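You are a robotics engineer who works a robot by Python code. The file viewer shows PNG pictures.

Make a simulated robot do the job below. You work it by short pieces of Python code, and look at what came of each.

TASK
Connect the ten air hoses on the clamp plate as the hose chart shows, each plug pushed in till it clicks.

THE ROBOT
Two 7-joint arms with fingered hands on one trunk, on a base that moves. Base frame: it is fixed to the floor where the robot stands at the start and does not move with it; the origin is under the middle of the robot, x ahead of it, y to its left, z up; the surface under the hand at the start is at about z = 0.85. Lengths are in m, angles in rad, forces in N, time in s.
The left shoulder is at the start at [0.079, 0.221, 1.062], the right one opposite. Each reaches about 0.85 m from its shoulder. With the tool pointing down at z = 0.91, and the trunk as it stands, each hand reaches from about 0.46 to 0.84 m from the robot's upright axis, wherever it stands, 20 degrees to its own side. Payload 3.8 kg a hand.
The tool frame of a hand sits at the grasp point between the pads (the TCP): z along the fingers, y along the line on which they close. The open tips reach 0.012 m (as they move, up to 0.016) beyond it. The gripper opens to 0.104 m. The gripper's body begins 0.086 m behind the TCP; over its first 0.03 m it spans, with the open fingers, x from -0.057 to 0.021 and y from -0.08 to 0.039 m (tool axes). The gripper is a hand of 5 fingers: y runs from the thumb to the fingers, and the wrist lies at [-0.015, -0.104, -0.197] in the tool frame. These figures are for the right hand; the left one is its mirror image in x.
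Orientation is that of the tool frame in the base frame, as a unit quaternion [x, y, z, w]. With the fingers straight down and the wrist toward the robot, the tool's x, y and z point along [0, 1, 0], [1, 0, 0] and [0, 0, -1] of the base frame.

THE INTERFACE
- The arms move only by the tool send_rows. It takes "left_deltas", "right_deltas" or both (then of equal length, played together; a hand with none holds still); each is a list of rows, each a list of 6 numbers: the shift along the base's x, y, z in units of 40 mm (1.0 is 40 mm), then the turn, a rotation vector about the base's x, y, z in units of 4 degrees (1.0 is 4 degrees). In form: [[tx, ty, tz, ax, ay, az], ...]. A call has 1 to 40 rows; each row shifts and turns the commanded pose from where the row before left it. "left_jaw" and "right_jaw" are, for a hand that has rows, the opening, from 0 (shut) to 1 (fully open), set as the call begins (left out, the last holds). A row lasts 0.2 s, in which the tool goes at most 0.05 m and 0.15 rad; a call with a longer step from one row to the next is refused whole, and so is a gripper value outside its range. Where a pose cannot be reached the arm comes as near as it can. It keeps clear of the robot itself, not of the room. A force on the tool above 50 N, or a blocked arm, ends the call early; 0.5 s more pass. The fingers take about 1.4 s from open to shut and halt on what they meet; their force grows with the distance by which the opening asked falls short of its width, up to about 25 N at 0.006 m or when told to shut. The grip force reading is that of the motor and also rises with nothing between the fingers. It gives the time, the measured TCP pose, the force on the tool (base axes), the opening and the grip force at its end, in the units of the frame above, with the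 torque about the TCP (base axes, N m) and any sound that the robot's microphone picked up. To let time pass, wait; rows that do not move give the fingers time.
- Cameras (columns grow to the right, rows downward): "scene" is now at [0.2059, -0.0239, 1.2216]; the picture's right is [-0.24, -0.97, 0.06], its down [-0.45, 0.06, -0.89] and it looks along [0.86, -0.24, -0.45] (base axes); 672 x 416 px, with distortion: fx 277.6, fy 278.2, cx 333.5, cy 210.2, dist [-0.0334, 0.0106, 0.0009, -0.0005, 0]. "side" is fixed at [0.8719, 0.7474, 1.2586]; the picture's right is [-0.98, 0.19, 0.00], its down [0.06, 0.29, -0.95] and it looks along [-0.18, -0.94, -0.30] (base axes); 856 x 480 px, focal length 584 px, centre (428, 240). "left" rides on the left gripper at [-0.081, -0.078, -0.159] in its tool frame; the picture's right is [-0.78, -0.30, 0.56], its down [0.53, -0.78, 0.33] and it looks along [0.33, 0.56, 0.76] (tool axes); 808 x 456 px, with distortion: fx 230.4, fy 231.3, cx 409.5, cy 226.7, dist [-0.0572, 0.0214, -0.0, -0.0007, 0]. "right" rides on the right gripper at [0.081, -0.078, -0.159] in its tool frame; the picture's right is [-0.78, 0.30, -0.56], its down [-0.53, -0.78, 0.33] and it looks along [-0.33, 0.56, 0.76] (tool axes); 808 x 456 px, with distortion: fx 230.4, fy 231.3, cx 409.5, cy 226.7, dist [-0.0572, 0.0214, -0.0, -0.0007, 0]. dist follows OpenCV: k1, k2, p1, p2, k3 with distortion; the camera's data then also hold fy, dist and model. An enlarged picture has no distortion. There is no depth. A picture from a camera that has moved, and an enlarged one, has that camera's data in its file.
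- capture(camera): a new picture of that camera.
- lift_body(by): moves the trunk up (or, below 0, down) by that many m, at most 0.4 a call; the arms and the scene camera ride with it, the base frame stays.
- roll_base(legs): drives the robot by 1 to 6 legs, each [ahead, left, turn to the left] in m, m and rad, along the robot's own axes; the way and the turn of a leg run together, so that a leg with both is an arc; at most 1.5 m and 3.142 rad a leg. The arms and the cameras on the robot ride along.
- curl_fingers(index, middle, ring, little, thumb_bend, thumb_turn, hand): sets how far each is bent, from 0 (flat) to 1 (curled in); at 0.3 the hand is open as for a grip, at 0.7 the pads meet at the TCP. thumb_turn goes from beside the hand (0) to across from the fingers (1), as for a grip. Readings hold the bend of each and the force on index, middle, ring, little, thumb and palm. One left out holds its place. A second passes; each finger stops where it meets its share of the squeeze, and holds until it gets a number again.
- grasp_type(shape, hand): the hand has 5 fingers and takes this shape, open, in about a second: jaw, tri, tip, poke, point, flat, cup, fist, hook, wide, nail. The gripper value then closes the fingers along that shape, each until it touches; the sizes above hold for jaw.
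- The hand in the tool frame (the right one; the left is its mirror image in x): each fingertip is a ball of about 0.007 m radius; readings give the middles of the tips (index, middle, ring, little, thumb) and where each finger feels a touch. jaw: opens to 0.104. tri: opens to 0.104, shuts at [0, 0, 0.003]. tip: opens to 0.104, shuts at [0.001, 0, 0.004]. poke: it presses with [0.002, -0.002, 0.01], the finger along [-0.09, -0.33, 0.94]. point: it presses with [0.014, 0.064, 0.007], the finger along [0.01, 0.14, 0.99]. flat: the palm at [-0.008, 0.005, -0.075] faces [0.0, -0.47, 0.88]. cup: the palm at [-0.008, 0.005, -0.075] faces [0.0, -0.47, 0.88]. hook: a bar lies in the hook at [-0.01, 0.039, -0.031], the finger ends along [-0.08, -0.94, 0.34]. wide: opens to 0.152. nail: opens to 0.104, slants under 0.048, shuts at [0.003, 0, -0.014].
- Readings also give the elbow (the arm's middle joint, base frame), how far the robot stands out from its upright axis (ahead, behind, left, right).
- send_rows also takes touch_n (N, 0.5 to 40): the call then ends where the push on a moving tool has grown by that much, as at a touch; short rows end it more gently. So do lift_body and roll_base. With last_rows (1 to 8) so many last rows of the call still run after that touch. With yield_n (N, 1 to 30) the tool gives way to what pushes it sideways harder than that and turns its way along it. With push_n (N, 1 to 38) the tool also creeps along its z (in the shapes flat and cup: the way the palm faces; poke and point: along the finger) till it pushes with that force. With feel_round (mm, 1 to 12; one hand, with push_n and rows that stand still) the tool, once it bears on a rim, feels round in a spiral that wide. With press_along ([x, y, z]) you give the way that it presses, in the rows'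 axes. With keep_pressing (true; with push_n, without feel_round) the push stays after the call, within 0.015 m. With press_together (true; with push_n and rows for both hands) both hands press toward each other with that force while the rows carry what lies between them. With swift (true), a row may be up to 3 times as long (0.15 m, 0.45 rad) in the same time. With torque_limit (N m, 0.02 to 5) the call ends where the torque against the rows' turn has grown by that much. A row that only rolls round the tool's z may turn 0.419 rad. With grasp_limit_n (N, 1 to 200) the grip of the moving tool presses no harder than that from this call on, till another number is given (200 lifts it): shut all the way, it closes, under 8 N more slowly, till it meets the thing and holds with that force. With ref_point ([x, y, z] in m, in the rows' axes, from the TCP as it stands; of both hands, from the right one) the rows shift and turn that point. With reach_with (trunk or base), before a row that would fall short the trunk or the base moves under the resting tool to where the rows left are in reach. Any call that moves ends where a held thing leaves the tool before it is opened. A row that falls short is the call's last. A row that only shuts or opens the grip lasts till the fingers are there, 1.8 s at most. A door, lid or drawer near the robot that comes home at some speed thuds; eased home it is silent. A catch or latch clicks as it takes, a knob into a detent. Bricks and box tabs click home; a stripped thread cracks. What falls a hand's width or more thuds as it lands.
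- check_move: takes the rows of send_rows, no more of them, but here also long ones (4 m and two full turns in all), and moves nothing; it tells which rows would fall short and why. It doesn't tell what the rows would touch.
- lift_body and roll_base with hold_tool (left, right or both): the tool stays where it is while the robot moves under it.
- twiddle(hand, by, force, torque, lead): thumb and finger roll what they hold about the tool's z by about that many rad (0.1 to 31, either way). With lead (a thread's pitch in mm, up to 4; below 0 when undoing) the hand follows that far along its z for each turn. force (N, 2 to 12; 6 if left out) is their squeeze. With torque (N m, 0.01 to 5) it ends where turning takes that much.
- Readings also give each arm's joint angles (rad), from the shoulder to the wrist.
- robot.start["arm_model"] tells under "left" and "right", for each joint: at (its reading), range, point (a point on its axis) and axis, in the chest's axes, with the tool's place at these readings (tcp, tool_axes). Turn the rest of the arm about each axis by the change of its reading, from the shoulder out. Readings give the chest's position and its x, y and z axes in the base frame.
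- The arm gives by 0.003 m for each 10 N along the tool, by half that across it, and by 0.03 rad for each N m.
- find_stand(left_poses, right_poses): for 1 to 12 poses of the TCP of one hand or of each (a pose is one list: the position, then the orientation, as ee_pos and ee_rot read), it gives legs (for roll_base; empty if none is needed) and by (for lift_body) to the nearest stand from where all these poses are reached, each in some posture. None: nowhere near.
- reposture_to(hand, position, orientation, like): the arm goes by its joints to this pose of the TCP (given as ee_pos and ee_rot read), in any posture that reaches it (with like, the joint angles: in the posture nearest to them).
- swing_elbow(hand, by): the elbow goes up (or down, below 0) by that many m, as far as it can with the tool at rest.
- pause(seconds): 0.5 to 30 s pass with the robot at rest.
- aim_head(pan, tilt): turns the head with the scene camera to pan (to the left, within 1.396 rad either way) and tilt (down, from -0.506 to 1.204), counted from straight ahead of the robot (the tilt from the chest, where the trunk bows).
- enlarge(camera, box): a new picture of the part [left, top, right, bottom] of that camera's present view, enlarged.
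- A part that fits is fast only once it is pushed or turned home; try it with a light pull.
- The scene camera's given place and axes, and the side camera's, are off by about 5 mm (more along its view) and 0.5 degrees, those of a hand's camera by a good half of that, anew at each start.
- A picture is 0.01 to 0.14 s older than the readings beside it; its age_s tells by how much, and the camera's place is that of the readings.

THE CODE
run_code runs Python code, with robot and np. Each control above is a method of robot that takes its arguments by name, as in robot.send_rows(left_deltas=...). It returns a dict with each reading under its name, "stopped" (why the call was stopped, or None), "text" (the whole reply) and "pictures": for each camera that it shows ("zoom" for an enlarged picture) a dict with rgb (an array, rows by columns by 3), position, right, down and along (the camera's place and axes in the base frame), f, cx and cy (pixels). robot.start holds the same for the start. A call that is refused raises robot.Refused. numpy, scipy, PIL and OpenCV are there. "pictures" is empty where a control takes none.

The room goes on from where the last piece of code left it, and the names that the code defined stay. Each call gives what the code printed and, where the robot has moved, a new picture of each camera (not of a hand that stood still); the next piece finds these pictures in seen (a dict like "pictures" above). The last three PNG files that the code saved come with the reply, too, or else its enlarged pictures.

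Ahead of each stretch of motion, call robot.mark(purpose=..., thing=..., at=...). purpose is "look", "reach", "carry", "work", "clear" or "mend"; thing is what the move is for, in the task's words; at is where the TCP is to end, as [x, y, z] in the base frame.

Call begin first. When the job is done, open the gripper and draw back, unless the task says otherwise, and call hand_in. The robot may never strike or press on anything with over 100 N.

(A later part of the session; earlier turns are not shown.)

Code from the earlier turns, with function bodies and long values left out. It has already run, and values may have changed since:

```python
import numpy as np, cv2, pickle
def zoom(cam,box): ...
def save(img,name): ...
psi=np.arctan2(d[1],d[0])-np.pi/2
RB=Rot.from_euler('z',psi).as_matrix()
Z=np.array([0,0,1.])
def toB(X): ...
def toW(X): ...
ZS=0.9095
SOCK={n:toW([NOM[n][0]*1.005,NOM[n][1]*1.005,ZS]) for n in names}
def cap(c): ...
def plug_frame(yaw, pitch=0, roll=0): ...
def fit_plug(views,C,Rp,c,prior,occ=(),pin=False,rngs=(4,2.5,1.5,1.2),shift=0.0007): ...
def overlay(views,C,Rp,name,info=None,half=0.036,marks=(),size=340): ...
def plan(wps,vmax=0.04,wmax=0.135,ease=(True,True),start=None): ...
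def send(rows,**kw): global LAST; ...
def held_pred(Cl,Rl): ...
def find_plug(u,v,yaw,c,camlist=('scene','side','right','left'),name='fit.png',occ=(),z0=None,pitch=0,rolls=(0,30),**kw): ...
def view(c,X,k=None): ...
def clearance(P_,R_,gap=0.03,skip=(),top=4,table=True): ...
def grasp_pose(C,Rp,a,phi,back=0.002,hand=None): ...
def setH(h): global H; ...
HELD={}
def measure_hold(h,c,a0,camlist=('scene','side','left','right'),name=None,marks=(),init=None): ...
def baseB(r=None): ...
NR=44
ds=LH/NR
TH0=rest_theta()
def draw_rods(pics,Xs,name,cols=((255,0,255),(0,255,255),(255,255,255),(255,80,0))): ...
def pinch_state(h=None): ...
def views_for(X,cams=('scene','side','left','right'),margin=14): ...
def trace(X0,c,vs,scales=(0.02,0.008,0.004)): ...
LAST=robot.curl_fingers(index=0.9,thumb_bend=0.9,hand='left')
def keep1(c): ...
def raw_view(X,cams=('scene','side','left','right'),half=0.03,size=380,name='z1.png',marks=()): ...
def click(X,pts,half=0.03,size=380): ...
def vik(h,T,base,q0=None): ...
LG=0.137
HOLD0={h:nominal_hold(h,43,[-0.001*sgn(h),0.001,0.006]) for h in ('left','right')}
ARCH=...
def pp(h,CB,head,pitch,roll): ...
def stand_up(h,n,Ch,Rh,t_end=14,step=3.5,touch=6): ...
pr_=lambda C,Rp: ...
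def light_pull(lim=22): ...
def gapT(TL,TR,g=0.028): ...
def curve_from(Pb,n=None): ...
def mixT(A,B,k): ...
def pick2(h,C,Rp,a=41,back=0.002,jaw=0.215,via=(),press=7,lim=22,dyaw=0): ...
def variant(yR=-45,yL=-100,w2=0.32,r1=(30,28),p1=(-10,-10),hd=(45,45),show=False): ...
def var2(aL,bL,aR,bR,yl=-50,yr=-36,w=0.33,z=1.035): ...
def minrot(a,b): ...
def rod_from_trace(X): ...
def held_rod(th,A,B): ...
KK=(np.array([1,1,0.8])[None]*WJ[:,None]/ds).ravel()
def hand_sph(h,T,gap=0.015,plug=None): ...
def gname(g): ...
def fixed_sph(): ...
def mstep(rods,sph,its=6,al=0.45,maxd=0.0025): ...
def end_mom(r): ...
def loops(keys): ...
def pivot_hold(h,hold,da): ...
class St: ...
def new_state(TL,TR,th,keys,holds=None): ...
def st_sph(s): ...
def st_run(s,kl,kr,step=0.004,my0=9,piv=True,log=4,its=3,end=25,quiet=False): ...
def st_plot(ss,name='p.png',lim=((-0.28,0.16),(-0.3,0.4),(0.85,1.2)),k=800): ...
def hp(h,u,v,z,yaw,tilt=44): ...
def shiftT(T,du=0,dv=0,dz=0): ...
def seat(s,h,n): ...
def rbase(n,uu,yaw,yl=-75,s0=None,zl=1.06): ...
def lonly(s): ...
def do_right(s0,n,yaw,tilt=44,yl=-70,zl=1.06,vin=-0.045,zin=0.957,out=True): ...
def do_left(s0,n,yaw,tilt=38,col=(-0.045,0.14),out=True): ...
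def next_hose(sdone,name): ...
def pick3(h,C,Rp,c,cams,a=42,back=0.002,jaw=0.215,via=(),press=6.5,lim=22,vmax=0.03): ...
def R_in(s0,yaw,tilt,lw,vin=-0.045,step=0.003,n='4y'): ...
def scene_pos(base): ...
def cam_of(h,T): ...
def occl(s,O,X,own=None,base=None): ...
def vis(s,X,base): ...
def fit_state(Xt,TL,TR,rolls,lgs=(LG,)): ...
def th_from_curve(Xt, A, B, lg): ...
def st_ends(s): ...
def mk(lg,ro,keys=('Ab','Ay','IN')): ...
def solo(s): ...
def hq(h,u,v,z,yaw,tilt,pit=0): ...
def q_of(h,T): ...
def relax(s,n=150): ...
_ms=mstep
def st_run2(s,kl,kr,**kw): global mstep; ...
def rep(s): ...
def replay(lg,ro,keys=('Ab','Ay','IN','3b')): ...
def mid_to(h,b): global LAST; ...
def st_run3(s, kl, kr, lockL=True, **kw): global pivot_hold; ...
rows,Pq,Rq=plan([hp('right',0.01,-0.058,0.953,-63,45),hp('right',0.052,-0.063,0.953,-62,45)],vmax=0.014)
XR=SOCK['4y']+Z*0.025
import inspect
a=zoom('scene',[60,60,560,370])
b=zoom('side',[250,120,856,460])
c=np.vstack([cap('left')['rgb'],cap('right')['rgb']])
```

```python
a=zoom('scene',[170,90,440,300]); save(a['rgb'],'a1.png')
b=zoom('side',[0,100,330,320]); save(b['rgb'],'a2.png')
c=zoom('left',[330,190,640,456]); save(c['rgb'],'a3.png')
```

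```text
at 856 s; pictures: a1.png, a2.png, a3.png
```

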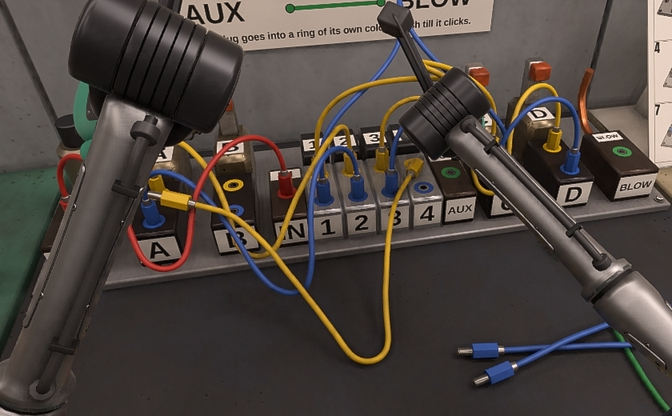

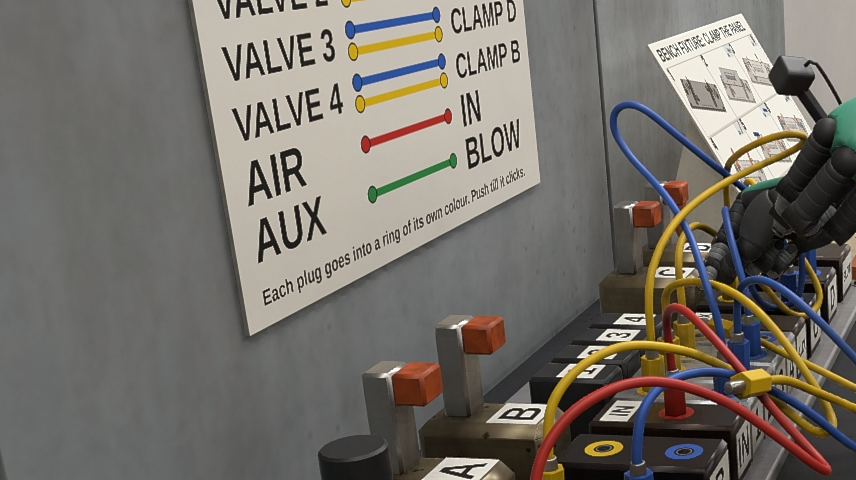

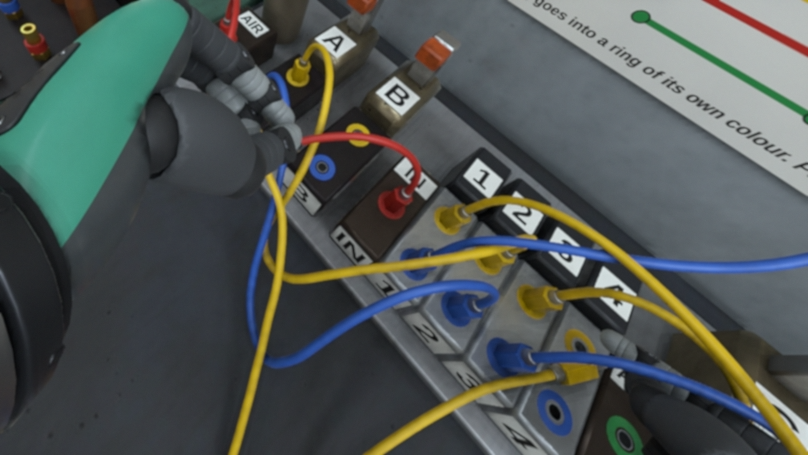

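```python
raw_view(toW([-.09,.20,.96]),cams=('scene','side','right'),half=0.06,size=520,name='a1.png')
raw_view(toW([.02,-.05,.925]),cams=('scene','left','right'),half=0.05,size=520,name='a2.png')
```

```text
at 859 s; pictures: a1.png, a2.png
```

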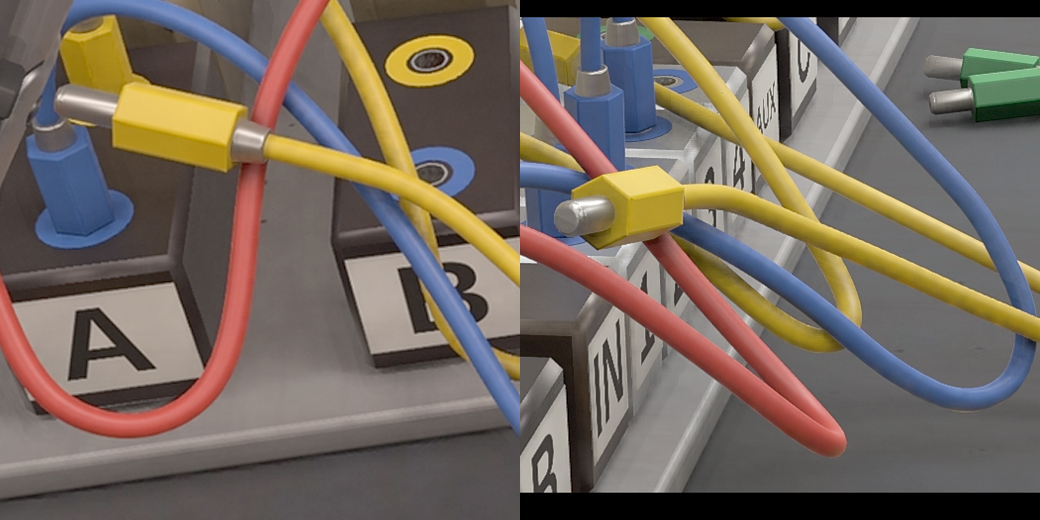

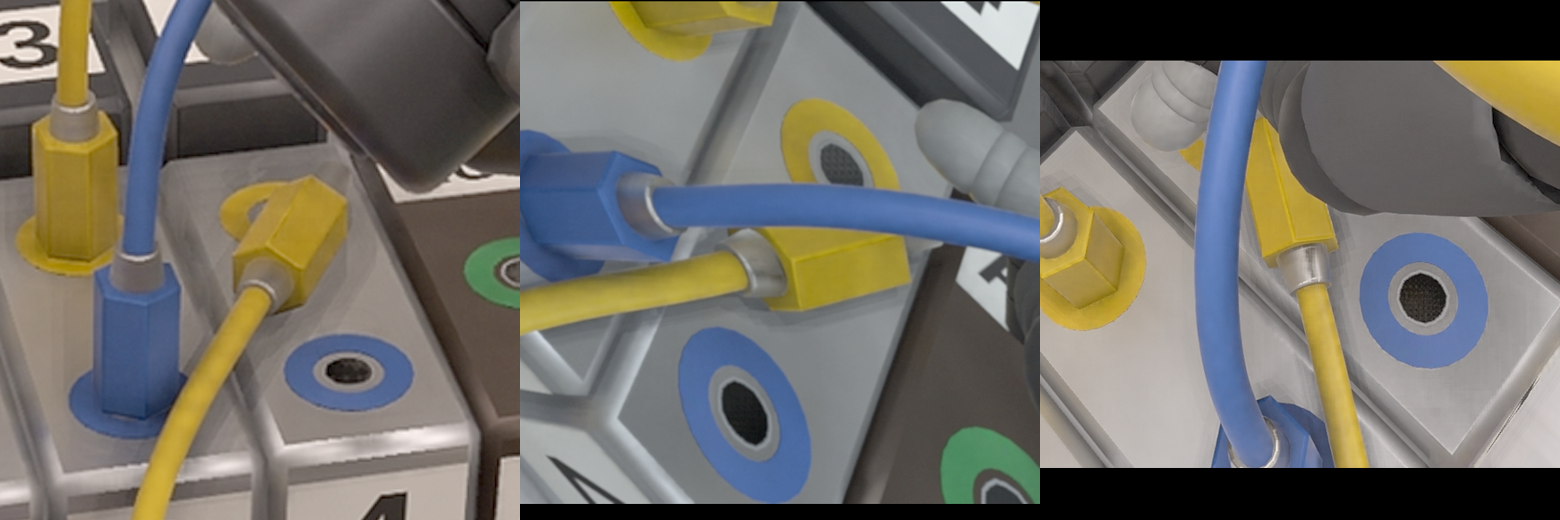

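```python
print(NR,ds,np.degrees(np.linalg.norm(TH0,axis=1)).round(0))
```

```text
44 0.011954545454545456 [ 0.  0.  0.  0.  0.  0.  0.  0.  0.  0.  0.  0.  0.  0.  0.  0.  0.  0.  0. 16. 30. 30. 30. 30. 30. 16.  0.  0.  0.  0.  0.  0.  0.  0.  0.  0.  0.  0.  0.
  0.  0.  0.  0.  0.  0.]
at 859 s; pictures: none, as the robot has not moved
```

```python
CLp,RLp=find_plug(-.09,.215,75,'y',camlist=('scene','side'),z0=0.97,pitch=-5,name='a1.png',rngs=(12,8,6,4,2.5,1.8,1.5,1.2))
CRp,RRp=find_plug(.03,-.06,-40,'y',camlist=('scene','left','right'),z0=ZS+.008,name='a2.png',rngs=(10,8,6,4,2.5,1.8,1.5,1.2))
for k in ['Ab','Ay','IN','3b']: print(k,toB(ARCH[k])[::4].round(3).tolist())
```

```text
plug [-0.0274 -0.1006  0.8542] yaw 85.7 pitch 22.3 roll 7.7 [0, 29] [-0.  0.  0.  0.] 0.61
plug [ 0.0323 -0.0586  0.9181] yaw -33.0 pitch -0.9 roll 28.0 [54, 59, 41] [ 0.3 -0.9 -0.4  0.3 -0.1  0.2] 0.72
Ab [[0.0, 0.262, 0.937], [-0.002, 0.253, 0.981], [-0.023, 0.222, 1.008], [-0.06, 0.192, 1.02], [-0.101, 0.168, 1.015], [-0.144, 0.147, 1.005], [-0.154, 0.106, 1.018], [-0.115, 0.086, 1.029], [-0.071, 0.07, 1.026], [-0.031, 0.047, 1.015], [-0.006, 0.03, 0.981], [0.0, 0.018, 0.937]]
Ay [[0.055, 0.262, 0.937], [0.052, 0.247, 0.981], [0.023, 0.215, 0.999], [-0.016, 0.187, 0.988], [-0.053, 0.171, 0.965], [-0.089, 0.165, 0.936], [-0.097, 0.126, 0.931], [-0.068, 0.104, 0.959], [-0.037, 0.079, 0.979], [0.001, 0.054, 0.986], [0.041, 0.035, 0.975], [0.055, 0.021, 0.937]]
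IN [[0.026, 0.352, 0.938], [0.024, 0.343, 0.983], [0.006, 0.32, 1.021], [-0.027, 0.29, 1.036], [-0.068, 0.267, 1.034], [-0.111, 0.251, 1.026], [-0.106, 0.213, 1.012], [-0.063, 0.197, 1.025], [-0.022, 0.174, 1.029], [0.01, 0.141, 1.018], [0.028, 0.113, 0.985], [0.025, 0.105, 0.938]]
3b [[-0.0, -0.021, 0.938], [-0.001, -0.031, 0.985], [-0.016, -0.065, 1.01], [-0.039, -0.1, 0.988], [-0.076, -0.126, 0.97], [-0.121, -0.133, 0.96], [-0.139, -0.161, 0.985], [-0.103, -0.177, 1.01], [-0.063, -0.195, 1.022], [-0.027, -0.226, 1.017], [-0.005, -0.251, 0.984], [0.0, -0.262, 0.938]]
at 864 s; pictures: a1.png, a2.png
```

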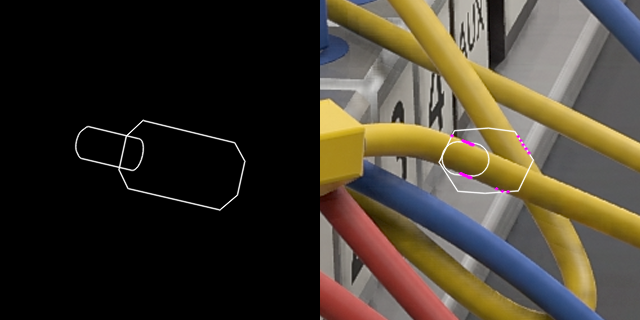

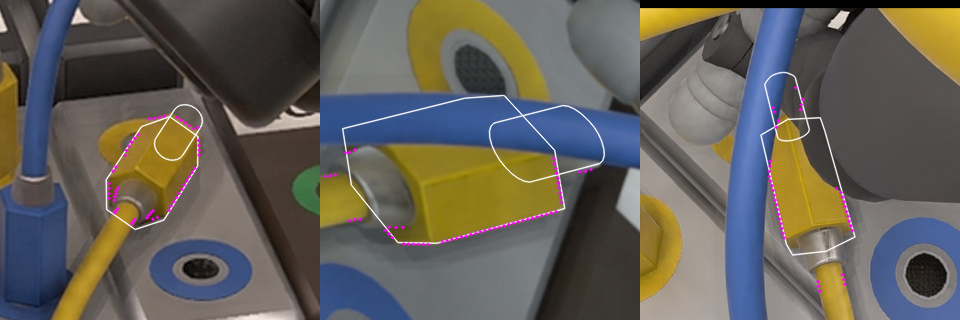

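```python
X0_=toW([-.09,.20,.96])
pts={'tip':{'scene':(58,98),'side':(562,219)},'cen':{'scene':(180,126),'side':(632,206)},'col':{'scene':(268,148),'side':(685,197)},'redU':{'scene':(135,424),'side':(835,445)}}
for k,p in pts.items():
    P,e=click(X0_,p,half=0.06,size=520); print(k,toB(P).round(4),e)
```

```text
tip [-0.0508  0.2421  0.9847] [0.2, 0.2]
cen [-0.0596  0.2156  0.9783] [0.2, 0.2]
col [-0.067   0.1963  0.9738] [0.6, 0.6]
redU [-0.1078  0.2338  0.9302] [0.6, 0.6]
at 867 s; pictures: 5527_zoom.png, 5529_zoom.png, 5531_zoom.png
```

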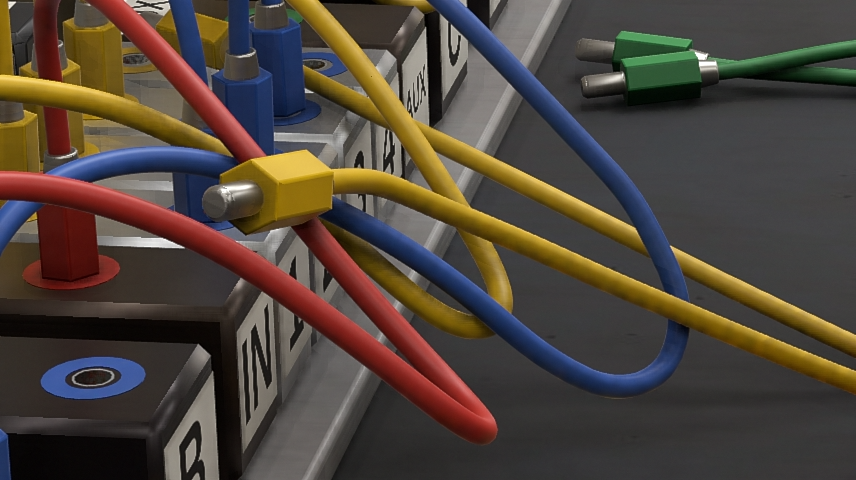

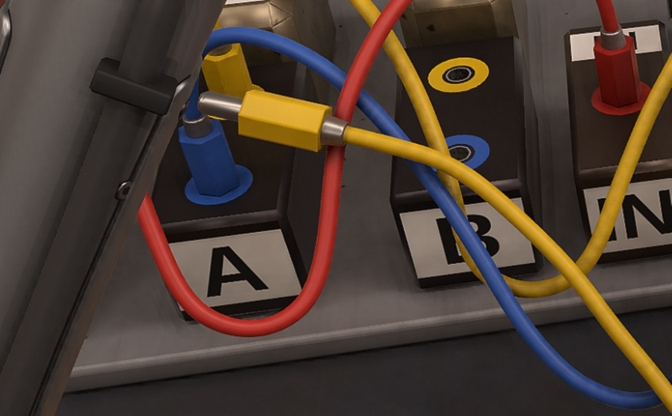

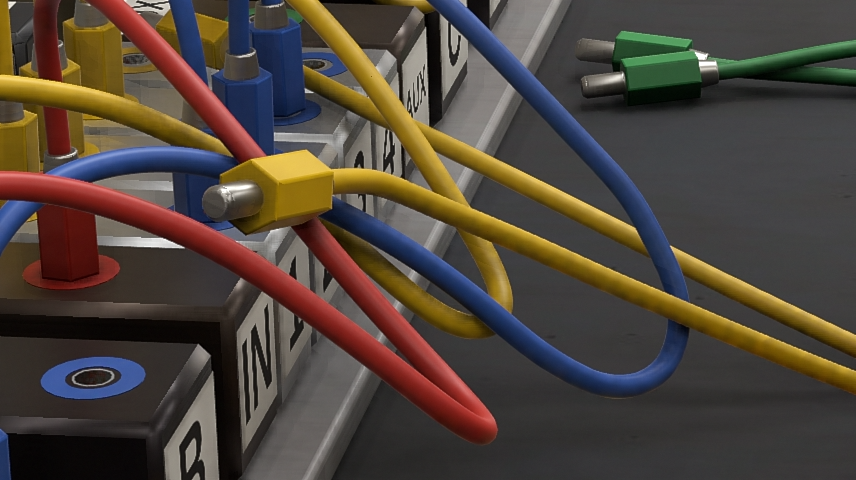

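```python
def air_plug(Cb,yaw,pitch,c,cams,name='a1.png',rolls=(0,20,40)):
    C=toW(Cb); views=[z for z in (view(k,C) for k in cams) if z is not None]; b=None
    pr=lambda C2,R2:(C2-C)/0.01
    for ro in rolls:
        C_,Rp,info=fit_plug(views,C,plug_frame(psi+np.radians(yaw),np.radians(pitch),np.radians(ro)),c,pr,pin=True,rngs=(3,2.5,1.8,1.5,1.2))
        sc_=sum(info['n'])*(1.1-info['rms']); d=Rp[:,2]@RB
        x0=np.cross(Z,Rp[:,2]); x0/=np.linalg.norm(x0); r_=np.degrees(np.arctan2(Rp[:,0]@np.cross(Rp[:,2],x0),Rp[:,0]@x0))
        print('  ',toB(C_).round(4),'yaw %.1f pitch %.1f roll %.1f'%(np.degrees(np.arctan2(d[1],d[0])),np.degrees(np.arcsin(d[2])),r_),info['n'],info['shift'],info['rms'])
        if b is None or sc_>b[0]: b=(sc_,C_,Rp,info)
    _,C,Rp,info=b; overlay(views,C,Rp,name,info,half=0.035,size=460); return C,Rp
CLp,RLp=air_plug([-.0596,.2156,.9783],70.5,12.6,'y',('scene','side'))
```

```text
   [-0.0584  0.2158  0.9778] yaw 74.5 pitch 14.3 roll -8.0 [86, 54] [-0.  0. -0. -0.] 0.7
   [-0.0585  0.2156  0.9778] yaw 74.4 pitch 14.1 roll 31.8 [89, 53] [-0.  0. -0. -0.] 0.44
   [-0.0585  0.2156  0.9778] yaw 74.5 pitch 14.1 roll 31.8 [89, 53] [-0.  0. -0. -0.] 0.43
at 870 s; pictures: a1.png
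```

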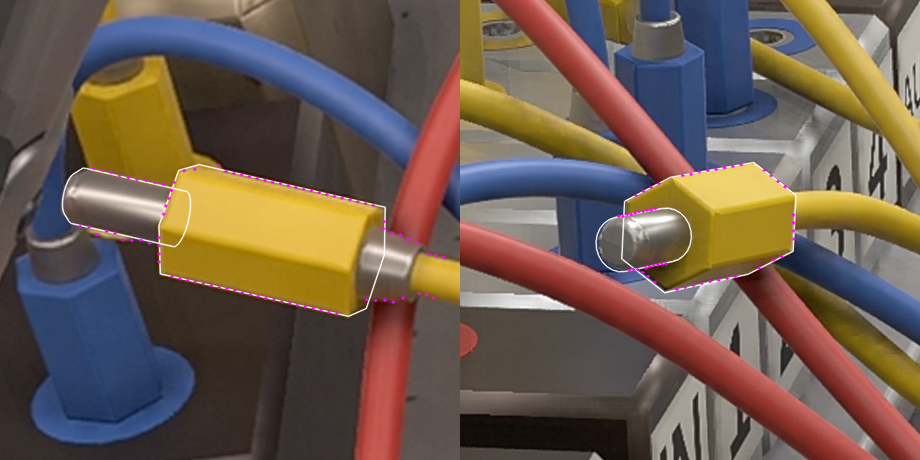

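```python
A_=toB(CLp-RLp[:,2]*0.013); B_=toB(CRp-RRp[:,2]*0.013); print(A_,B_)
gY=curve_from([A_,[-.075,.17,.966],[-.105,.135,.935],[-.16,.09,.89],[-.215,.04,.856],[-.20,.005,.858],[-.13,.0,.885],[-.05,-.015,.91],B_],n=45)
gIN=curve_from([[.025,.352,.938],[.02,.34,.98],[-.01,.305,1.0],[-.05,.275,.985],[-.09,.255,.95],[-.108,.234,.93],[-.09,.21,.945],[-.06,.195,.972],[-.02,.165,1.0],[.015,.125,.99],[.025,.106,.938]],n=45)
gAb=curve_from([[0,.262,.937],[-.005,.25,.975],[-.03,.21,.985],[-.07,.17,.95],[-.11,.135,.91],[-.135,.10,.905],[-.12,.075,.94],[-.08,.06,.985],[-.035,.04,1.0],[-.005,.026,.975],[0,.02,.937]],n=45)
vs=views_for(np.vstack([gY,gIN,gAb,ARCH['Ay']]),cams=('scene','side','left'))
XY=trace(gY,'y',vs); XIN=trace(gIN,'r',vs); XAb=trace(gAb,'b',vs); XAy=trace(ARCH['Ay']-Z*0.01*np.sin(np.linspace(0,np.pi,45))[:,None],'y',vs)
draw_rods(vs,[XY,XIN,XAb,XAy],'a1.png')
for X in (XY,XIN,XAb,XAy): print(toB(X)[::4].round(3).tolist())
```

```text
[-0.0619  0.2035  0.9746] [ 0.0214 -0.0515  0.9183]
length 0.547
length 0.494
length 0.517
[[-0.062, 0.203, 0.975], [-0.077, 0.162, 0.959], [-0.101, 0.132, 0.933], [-0.133, 0.107, 0.908], [-0.166, 0.085, 0.884], [-0.199, 0.061, 0.86], [-0.189, 0.024, 0.855], [-0.145, 0.014, 0.873], [-0.101, 0.006, 0.89], [-0.058, -0.006, 0.905], [-0.018, -0.026, 0.916], [0.021, -0.052, 0.918]]
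[[0.025, 0.352, 0.938], [0.022, 0.343, 0.982], [-0.002, 0.317, 1.01], [-0.036, 0.288, 1.005], [-0.07, 0.265, 0.976], [-0.101, 0.249, 0.942], [-0.09, 0.213, 0.939], [-0.056, 0.198, 0.97], [-0.024, 0.178, 0.997], [0.005, 0.147, 1.004], [0.025, 0.116, 0.982], [0.025, 0.106, 0.938]]
[[-0.0, 0.262, 0.937], [-0.004, 0.245, 0.978], [-0.029, 0.208, 0.983], [-0.062, 0.179, 0.962], [-0.091, 0.159, 0.931], [-0.118, 0.137, 0.901], [-0.135, 0.099, 0.905], [-0.109, 0.086, 0.943], [-0.075, 0.08, 0.975], [-0.038, 0.059, 0.997], [-0.007, 0.032, 0.981], [-0.0, 0.02, 0.937]]
[[0.055, 0.262, 0.937], [0.054, 0.235, 0.974], [0.021, 0.21, 0.996], [-0.017, 0.187, 0.988], [-0.051, 0.171, 0.959], [-0.082, 0.161, 0.926], [-0.089, 0.121, 0.925], [-0.061, 0.1, 0.957], [-0.029, 0.074, 0.981], [0.01, 0.048, 0.992], [0.05, 0.029, 0.98], [0.055, 0.021, 0.937]]
at 872 s; pictures: a1.png
```

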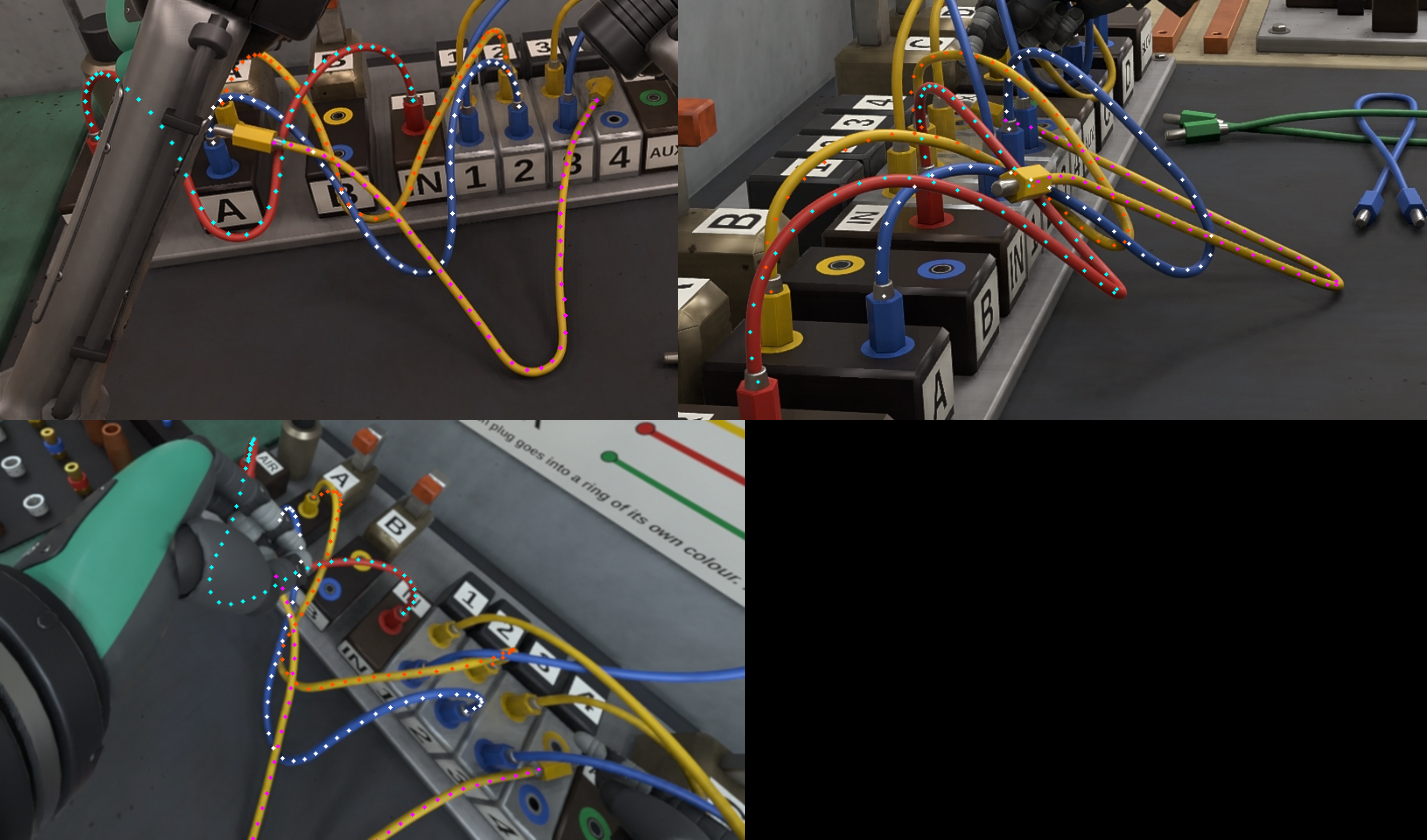

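```python
src=inspect.getsource(_ms).replace('def mstep(','def _ms3(')
src=src.replace("        Ki=np.tile(al/KK,len(ks))","""        for a,k in enumerate(ks):
            r=rods[k]
            if r.get('ball'): Je[6*a+3:6*a+6]=0; Je[6*a+3:6*a+6,(a+1)*nv-3:(a+1)*nv]=np.eye(3); ce[6*a+3:6*a+6]=r['th'][-1]
        Ki=np.tile(al/KK,len(ks))""")
src=src.replace("        m=disp(d); d*=","""        le=cho_solve(Se,(Je*Ki)@(g-(lam@Jc if rows else 0)))
        for a,k in enumerate(ks): rods[k]['F']=-le[6*a:6*a+3]
        m=disp(d); d*=""")
exec(src); _ms_old=_ms; _ms=_ms3; mstep=_ms3
print(KK[:6],LG)
ARCH0=dict(ARCH)
def virt(h,C,Rp,phi=0,a=43):
    T=grasp_pose(C,Rp,a,phi,0.003,h); return T,(T[1].T@(C-T[0]),T[1].T@(Rp))
setH('left')
for phi in (0,60):
    T=grasp_pose(CLp,RLp,44,phi,0.003,'left'); print(phi,toB(T[0]).round(3),(T[1].T@RB).round(2).tolist(),vik('left',T,baseB(),np.array(LAST['left_joint angles']))[:3], clearance(*T,0.022,top=2))
    print('   hex normal vs y',[round(float(np.degrees(np.arccos(abs((RLp@[np.sin(t),np.cos(t),0])@T[1][:,1])))),1) for t in np.radians([0,60,120])])
```

```text
[167.3004 167.3004 133.8403  83.6502  83.6502  66.9202] 0.137
0 [-0.06   0.21   0.979] [[0.13, 0.48, 0.87], [0.96, -0.27, 0.0], [0.23, 0.84, -0.5]] (array([ 0.9911,  0.308 , -0.9501,  1.6167, -0.3256, -1.8303,  0.0869]), np.float64(2.9244135779360355e-16), np.float64(0.17683217329293166)) [(0.0577, 'plugAb', 'idxT'), (0.0622, 'B', 'idxT')]
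   hex normal vs y [58.2, 61.8, 1.8]
60 [-0.062  0.211  0.978] [[-0.44, 0.73, 0.52], [0.43, -0.34, 0.84], [0.79, 0.59, -0.16]] (array([ 0.487 ,  0.4096, -0.8374,  1.7219, -1.396 , -1.2648,  0.9941]), np.float64(4.753246309318348e-16), np.float64(0.7423536552722814)) [(0.0195, 'table', 'camE'), (0.0617, 'A', 'thT')]
   hex normal vs y [1.8, 58.2, 61.8]
at 872 s; pictures: none, as the robot has not moved
```

```python
bb=baseB(); 
def mk_state(phi,lg=0.12,loopsrc=None,keys=('Ab','Ay','IN')):
    TLg,hl=virt('left',CLp,RLp,phi,44); TRv,hr=virt('right',CRp,RRp,0,43)
    hl=(hl[0],HOLD0['left'][1].copy()); hl=pivot_hold('left',hl,1); hr=(hr[0],HOLD0['right'][1].copy())
    far=hp('right',-.3,-.3,1.05,-60,45)
    s=new_state(TLg,far,None,list(keys),{'left':hl,'right':hr}); s.fix['right']=(TRv,hr); s.on['right']=False
    for k,X in (('Ab',XAb),('Ay',XAy),('IN',XIN)):
        r=rod_from_trace(X); r0=rod_from_trace(ARCH0[k]); s.rods[k]=r
        if loopsrc=='spring':
            # rest shape: half way back to the unloaded loop
            r['rest']=0.5*r['th']+0.5*r0['th']
    s.roll=(0,0); A2,B2=st_ends(s); th,tw=th_from_curve(XY,A2,B2,lg); print('twist',tw.round())
    s.roll=tuple(-tw); A2,B2=st_ends(s); th,tw=th_from_curve(XY,A2,B2,lg); print('twist',tw.round())
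    s.rods['new']=held_rod(th,A2,B2); s.rods['new']['w']=ds/lg**3; s.rods['new']['ball']=True
    for i in range(60): con,m=mstep(s.rods,st_sph(s),its=3,maxd=0.003)
    X=s.rods['new']['X']; print('rms %.3f'%np.sqrt(((X-XY)**2).sum(1).mean()),toB(X[22]).round(3),end_mom(s.rods['new'])[0].round(),(s.rods['new']['F']@RB).round(),{k:int(v) for k,v in con.items()}); return s
s0=mk_state(0); s60=mk_state(60); st_plot([s0,s60],'a1.png')
```

```text
twist [-22. -25.]
twist [0. 0.]
rms 0.006 [-0.207  0.04   0.852] [ 7. -4. -4.] [10. 13. 86.] {('Ab', 'IN'): 98, ('Ab', 'Ay'): 16, ('IN', 'Lidx'): 146}
twist [ 38. -25.]
twist [-0.  0.]
rms 0.006 [-0.207  0.04   0.852] [ 7. -3. -4.] [ 5. 15. 85.] {('Ab', 'Ay'): 5, ('Ab', 'new'): 12, ('Ab', 'IN'): 1, ('IN', 'Lth'): 1}
at 872 s; pictures: a1.png
```

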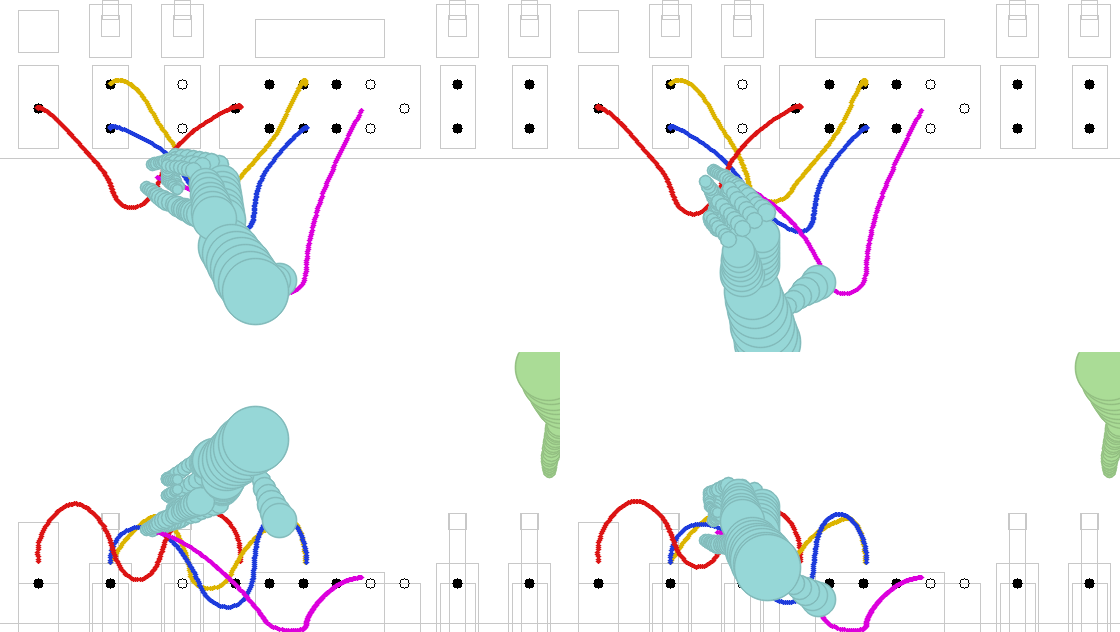

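```python
import time
def free_rep(s):
    r=s.rods['new']; print('      U',toB(r['X'][22]).round(3),'F at free end',(r['F']@RB).round(),'top %.3f'%r['X'][:,2].max())
def lifted(s,d): return shiftT(s.T['left'],d)
t0=time.time()
s0=mk_state(0,loopsrc='spring'); s60=mk_state(58,loopsrc='spring')
res={}
for nm,s,keys in (('r60',s60,[pp('left',[-.075,.20,1.02],75,5,62),pp('left',[-.06,.185,1.05],80,45,78),hp('left',-.02,.175,1.05,-85,42)]),
                  ('r0',s0,[pp('left',[-.075,.20,1.03],75,-12,30),pp('left',[-.07,.19,1.05],78,22,62),hp('left',-.02,.175,1.05,-85,42)])):
    print(nm); a=st_run2(s,keys,[]); free_rep(a)
    b=st_run2(a,[hp('left',.045,.172,1.02,-85,42),hp('left',.055,.172,.952,-85,42)],[]); free_rep(b); res[nm]=(a,b); print(time.time()-t0)
st_plot([res['r60'][0],res['r60'][1],res['r0'][0],res['r0'][1]],'a1.png')
```

```text
twist [-22. -25.]
twist [0. 0.]
rms 0.006 [-0.208  0.039  0.852] [ 7. -3. -4.] [-4. 20. 83.] {('Ab', 'IN'): 163, ('Ab', 'new'): 32, ('Ab', 'Ay'): 22, ('IN', 'Lidx'): 287}
twist [ 36. -25.]
twist [-0.  0.]
rms 0.006 [-0.208  0.039  0.852] [ 6. -2. -5.] [-10.  23.  82.] {('Ab', 'new'): 46, ('Ab', 'IN'): 58, ('IN', 'new'): 82, ('Ab', 'Ay'): 7, ('IN', 'LPLUG'): 28}
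r60
   L my [-1, 5, 9, 12, 10, 4, -4, -6, -8, -9, -9] end m [-10, -9, 27] a 66
   n 158 max {'Ab-new': (45, 0), 'Ab-IN': (53, 0), 'IN-new': (91, 0), 'IN-LPLUG': (42, 1)}
   end {} shift {'Ab': 0.06, 'Ay': 0.01, 'IN': 0.05}
      U [-0.161  0.109  0.988] F at free end [ 69. -53. -63.] top 1.097
   L my [-9, -11, -14, -17, -12, -10, -10, -10, -10, -10, -10, -10, -10] end m [-17, -10, 19] a 43
   n 41 max {'Ab-IN': (82, 47), 'Ab-new': (60, 43), 'new-Lth': (313, 41), 'Ay-Lring': (83, 31), 'Ay-Llit': (217, 35), 'IN-LpalmL': (226, 47), 'IN-Lth': (66, 47), 'Ab-Llit': (106, 40)}
   end {'Ab-IN': 76, 'Ab-new': 56, 'Ay-Llit': 167, 'IN-LpalmL': 200, 'new-Lth': 308, 'Ab-Llit': 97, 'IN-Lth': 45} shift {'Ab': 0.02, 'Ay': 0.03, 'IN': 0.02}
      U [-0.126  0.141  0.916] F at free end [ 60. -76. -41.] top 1.005
13.220521211624146
r0
   L my [7, 12, 12, 12, 11, 10, 8, 10, 20, 19, 13] end m [10, 12, -1] a -157
   n 165 max {'Ab-IN': (134, 0), 'Ab-new': (76, 144), 'IN-Lidx': (231, 0), 'new-fix': (213, 158), 'IN-new': (121, 163)}
   end {'IN-new': 81, 'Ab-new': 48, 'Ay-new': 15, 'new-fix': 172} shift {'Ab': 0.01, 'Ay': 0.02, 'IN': 0.04}
      U [-0.156  0.116  0.865] F at free end [-84. -82.  72.] top 1.041
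   L my [12, 13, 13, 14, 13, 12, 9, 11, 13, 15, 18, 15, 11] end m [1, 11, -13] a -92
   n 41 max {'IN-new': (431, 20), 'Ay-new': (79, 24), 'Ab-new': (54, 11), 'new-fix': (492, 37), 'Ab-IN': (110, 47), 'Ay-IN': (95, 20), 'IN-Llit': (368, 27), 'Ay-Lring': (83, 29), 'Ay-Llit': (231, 34), 'IN-LpalmL': (281, 47), 'Ab-Llit': (127, 39), 'IN-Lth': (71, 40)}
   end {'Ab-IN': 106, 'Ay-Llit': 164, 'new-fix': 297, 'IN-LpalmL': 272, 'Ab-Llit': 94, 'IN-Lth': 44} shift {'Ab': 0.01, 'Ay': 0.03, 'IN': 0.02}
      U [-0.149  0.078  0.856] F at free end [152. 139.  76.] top 0.945
23.8086519241333
at 872 s; pictures: a1.png
```

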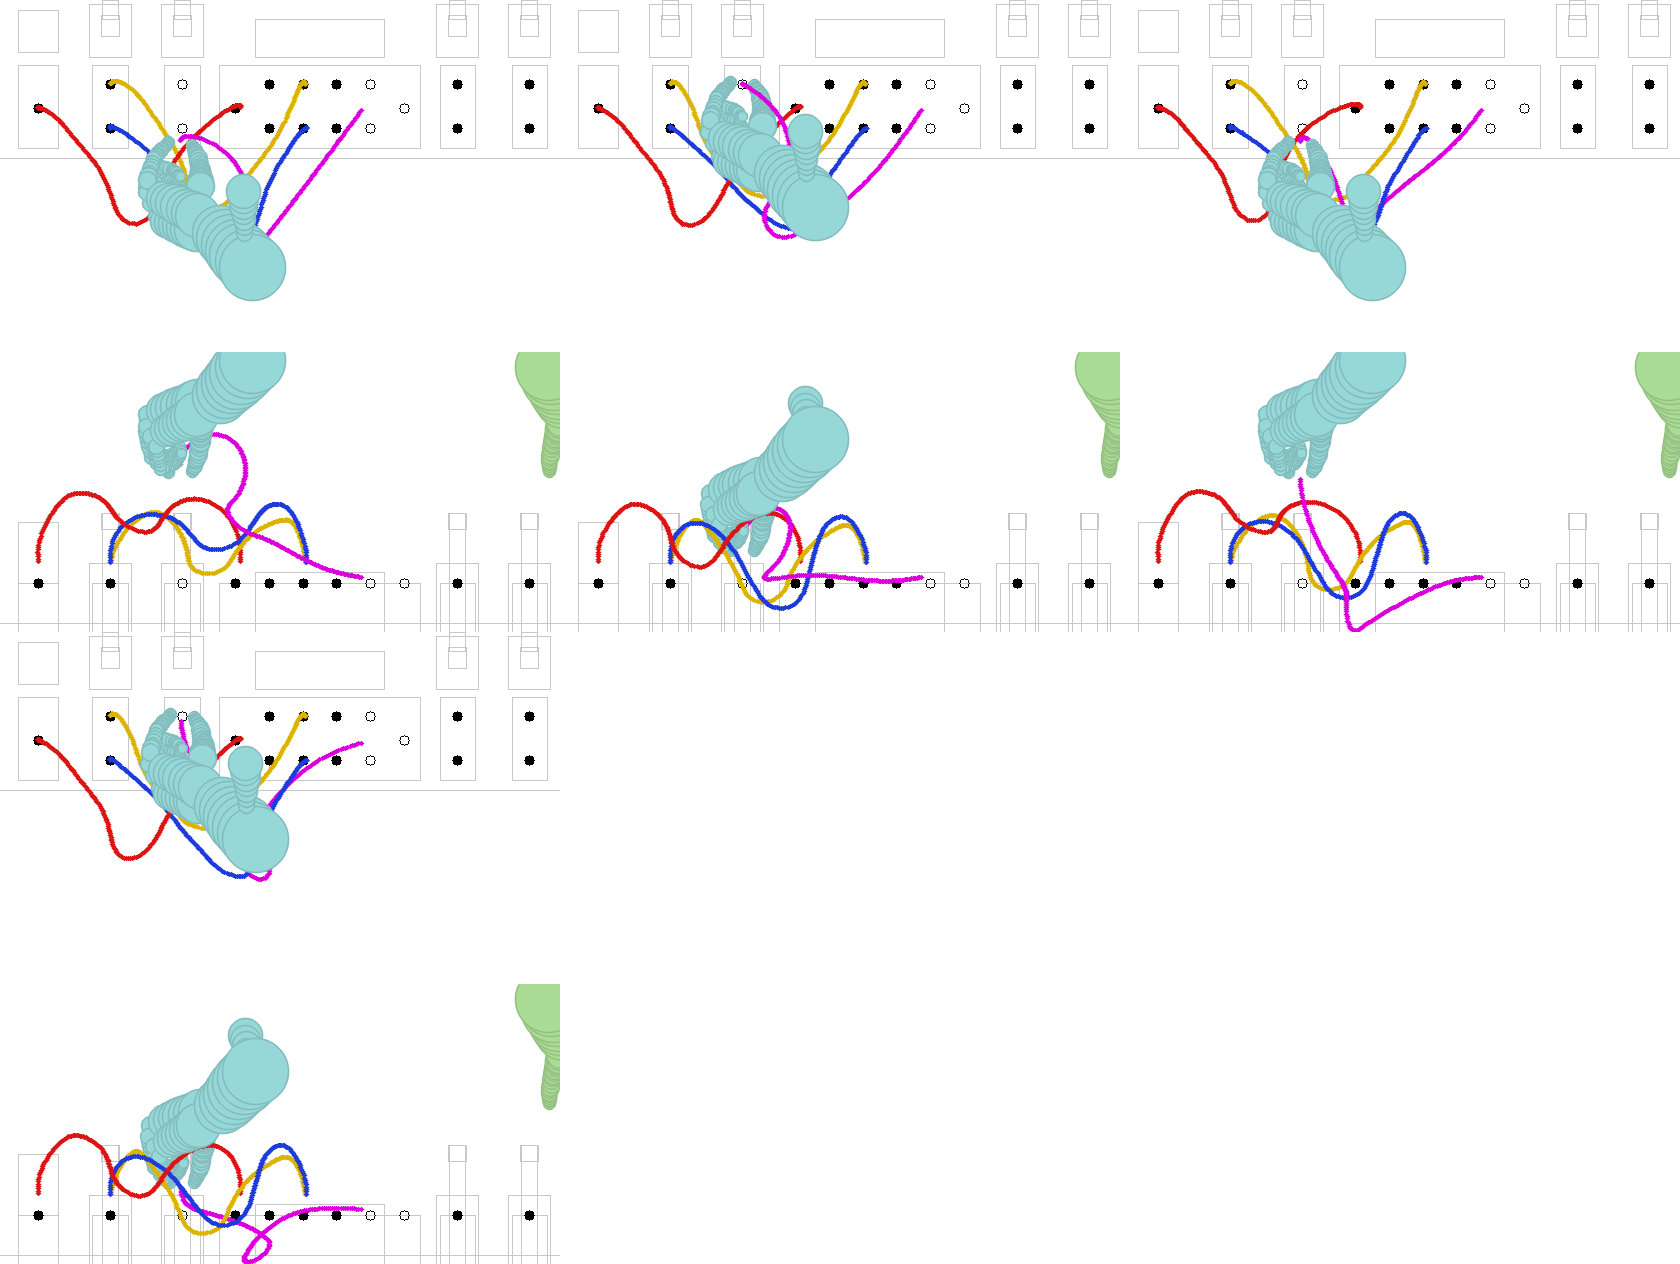

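```python
HELD={h:(HOLD0[h][0].copy(),HOLD0[h][1].copy()) for h in HOLD0}
s1=mk_state(55,loopsrc='spring'); s1.T['right']=s1.fix['right'][0]; s1.hold['right']=s1.fix['right'][1]; s1.fix['right']=None
def vend(s,B,head=None):
    T=s.T['right']; C=T[0]+T[1]@s.hold['right'][0]; return (T[0]+toW(B)-C,T[1])
t0=time.time(); out_=[]
s2=st_run2(s1,[],[vend(s1,[-.05,-.06,.92]),vend(s1,[-.12,-.10,.87])]); free_rep(s2)
for nm,keys in (('A',[pp('left',[-.075,.205,1.02],76,-8,80),pp('left',[-.06,.19,1.045],80,40,88),hp('left',-.01,.18,1.04,-85,42)]),
                ('B',[pp('left',[-.075,.205,1.02],76,-8,80),pp('left',[-.06,.19,1.045],76,40,88),hp('left',-.01,.18,1.04,-70,42)])):
    yw=-85 if nm=='A' else -70
    print(nm); a=st_run2(s2,keys,[]); free_rep(a)
    b=st_run2(a,[hp('left',.045,.172,1.02,yw,42),hp('left',.055,.172,.952,yw,42)],[]); free_rep(b); res[nm]=(a,b); out_+=[a,b]
    tipw=SOCK['By']+Z*0.005
    for base in (bb,np.array([-.68,0.,0.]),np.array([-.68,.2,-10.])): print('     ',base,vis(b,tipw,base))
st_plot([s2]+out_,'a1.png')
```

```text
twist [ 33. -25.]
twist [-0.  0.]
rms 0.005 [-0.208  0.039  0.852] [ 6. -2. -5.] [-7. 21. 82.] {('Ab', 'IN'): 58, ('Ab', 'new'): 42, ('IN', 'new'): 79, ('Ab', 'Ay'): 7, ('IN', 'LPLUG'): 32}
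   L my [-1, -1, -2, -2, -3, -3, -3, -3, -3, -3] end m [-9, -3, 8] a 44
   R my [0, 0, 0, 0, 0, 0, 0, 0, 0, 0] end m [0, 0, 0] a 43
   n 52 max {'Ab-new': (58, 56), 'IN-new': (81, 6), 'Ab-IN': (63, 6), 'IN-LPLUG': (51, 47)}
   end {'Ab-new': 45, 'Ab-IN': 42, 'IN-new': 64, 'IN-LPLUG': 32} shift {'Ab': 0.02, 'Ay': 0.01, 'IN': 0.0}
      U [-0.253  0.13   0.853] F at free end [ 24.  -7. -47.] top 0.975
A
   L my [-3, -3, -5, -5, -6, -6, -7, -10, -10, -9, -8] end m [-20, -8, 18] a 38
   R my [0, 0, 0, 0, 0, 0, 0, 0, 0, 0, 0] end m [0, 0, 0] a 43
   n 101 max {'IN-new': (55, 0), 'Ab-new': (47, 0), 'IN-LPLUG': (41, 1), 'IN-Lth': (52, 3), 'new-Lth': (228, 103)}
   end {'Ab-new': 23, 'new-Lth': 220} shift {'Ab': 0.04, 'Ay': 0.01, 'IN': 0.04}
      U [-0.128  0.154  0.941] F at free end [  6. -41. -46.] top 1.087
   L my [-8, -8, -7, -7, -7, -7, -7, -6, -6, -7, -7, -7] end m [-18, -7, 20] a 38
   R my [0, 0, 0, 0, 0, 0, 0, 0, 0, 0, 0, 0] end m [0, 0, 0] a 43
   n 38 max {'Ab-new': (233, 36), 'new-Lth': (340, 35), 'Ay-Lring': (80, 28), 'Ay-Llit': (220, 32), 'IN-LpalmL': (134, 39), 'Ab-Llit': (139, 37), 'IN-Lth': (84, 43), 'IN-new': (73, 41)}
   end {'Ab-new': 169, 'Ab-IN': 38, 'IN-new': 64, 'Ay-Llit': 156, 'new-Lth': 303, 'IN-LpalmL': 128, 'Ab-Llit': 118, 'IN-Lth': 49} shift {'Ab': 0.03, 'Ay': 0.03, 'IN': 0.02}
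      U [-0.105  0.154  0.892] F at free end [  4. -98. -50.] top 1.003
      [-0.6736  0.1174 -8.794 ] {'scene': ((-32, 'larm'), (9, '')), 'side': ((9, ''), (9, '')), 'left': ((-12, 'Lth'), (-3, 'new')), 'right': ((9, ''), (9, ''))}
      [-0.68  0.    0.  ] {'scene': ((-27, 'larm'), (9, '')), 'side': ((9, ''), (9, '')), 'left': ((-12, 'Lth'), (-3, 'new')), 'right': ((9, ''), (9, ''))}
      [ -0.68   0.2  -10.  ] {'scene': ((-32, 'larm'), (1, 'IN')), 'side': ((9, ''), (9, '')), 'left': ((-12, 'Lth'), (-3, 'new')), 'right': ((9, ''), (9, ''))}
B
   L my [-3, -3, -5, -5, -5, -5, -7, -9, -10, -10, -9] end m [-20, -9, 19] a 38
   R my [0, 0, 0, 0, 0, 0, 0, 0, 0, 0, 0] end m [0, 0, 0] a 43
   n 101 max {'IN-new': (56, 0), 'Ab-new': (47, 0), 'IN-LPLUG': (41, 1), 'IN-Lth': (53, 3), 'new-Lth': (130, 104)}
   end {'Ab-new': 12, 'new-Lth': 127} shift {'Ab': 0.05, 'Ay': 0.01, 'IN': 0.04}
      U [-0.136  0.156  0.934] F at free end [  5. -20. -37.] top 1.086
   L my [-9, -9, -9, -9, -9, -9, -9, -9, -9, -9, -8, -8] end m [-15, -8, 16] a 38
   R my [0, 0, 0, 0, 0, 0, 0, 0, 0, 0, 0, 0] end m [0, 0, 0] a 43
   n 38 max {'Ab-new': (191, 37), 'new-Lth': (207, 34), 'Ay-Lring': (127, 29), 'Ab-Llit': (219, 34), 'Ay-Lmid': (448, 37), 'IN-Lth': (104, 38), 'IN-new': (125, 41), 'Ay-Lidx': (409, 38), 'Ab-LpalmL': (148, 41)}
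   end {'Ab-new': 73, 'IN-new': 88, 'Ay-Lmid': 446, 'Ay-Lidx': 406, 'Ab-LpalmL': 100, 'new-Lth': 154, 'Ab-Llit': 79, 'IN-Lth': 49, 'IN-LpalmL': 19} shift {'Ab': 0.02, 'Ay': 0.05, 'IN': 0.02}
      U [-0.123  0.161  0.907] F at free end [  7. -52. -46.] top 1.008
      [-0.6736  0.1174 -8.794 ] {'scene': ((-22, 'larm'), (3, 'Ay')), 'side': ((9, ''), (9, '')), 'left': ((-12, 'Lth'), (-3, 'new')), 'right': ((9, ''), (4, 'Ay'))}
      [-0.68  0.    0.  ] {'scene': ((9, ''), (9, '')), 'side': ((9, ''), (9, '')), 'left': ((-12, 'Lth'), (-3, 'new')), 'right': ((9, ''), (4, 'Ay'))}
      [ -0.68   0.2  -10.  ] {'scene': ((-32, 'larm'), (-3, 'Ay')), 'side': ((9, ''), (9, '')), 'left': ((-12, 'Lth'), (-3, 'new')), 'right': ((9, ''), (4, 'Ay'))}
at 872 s; pictures: a1.png
```

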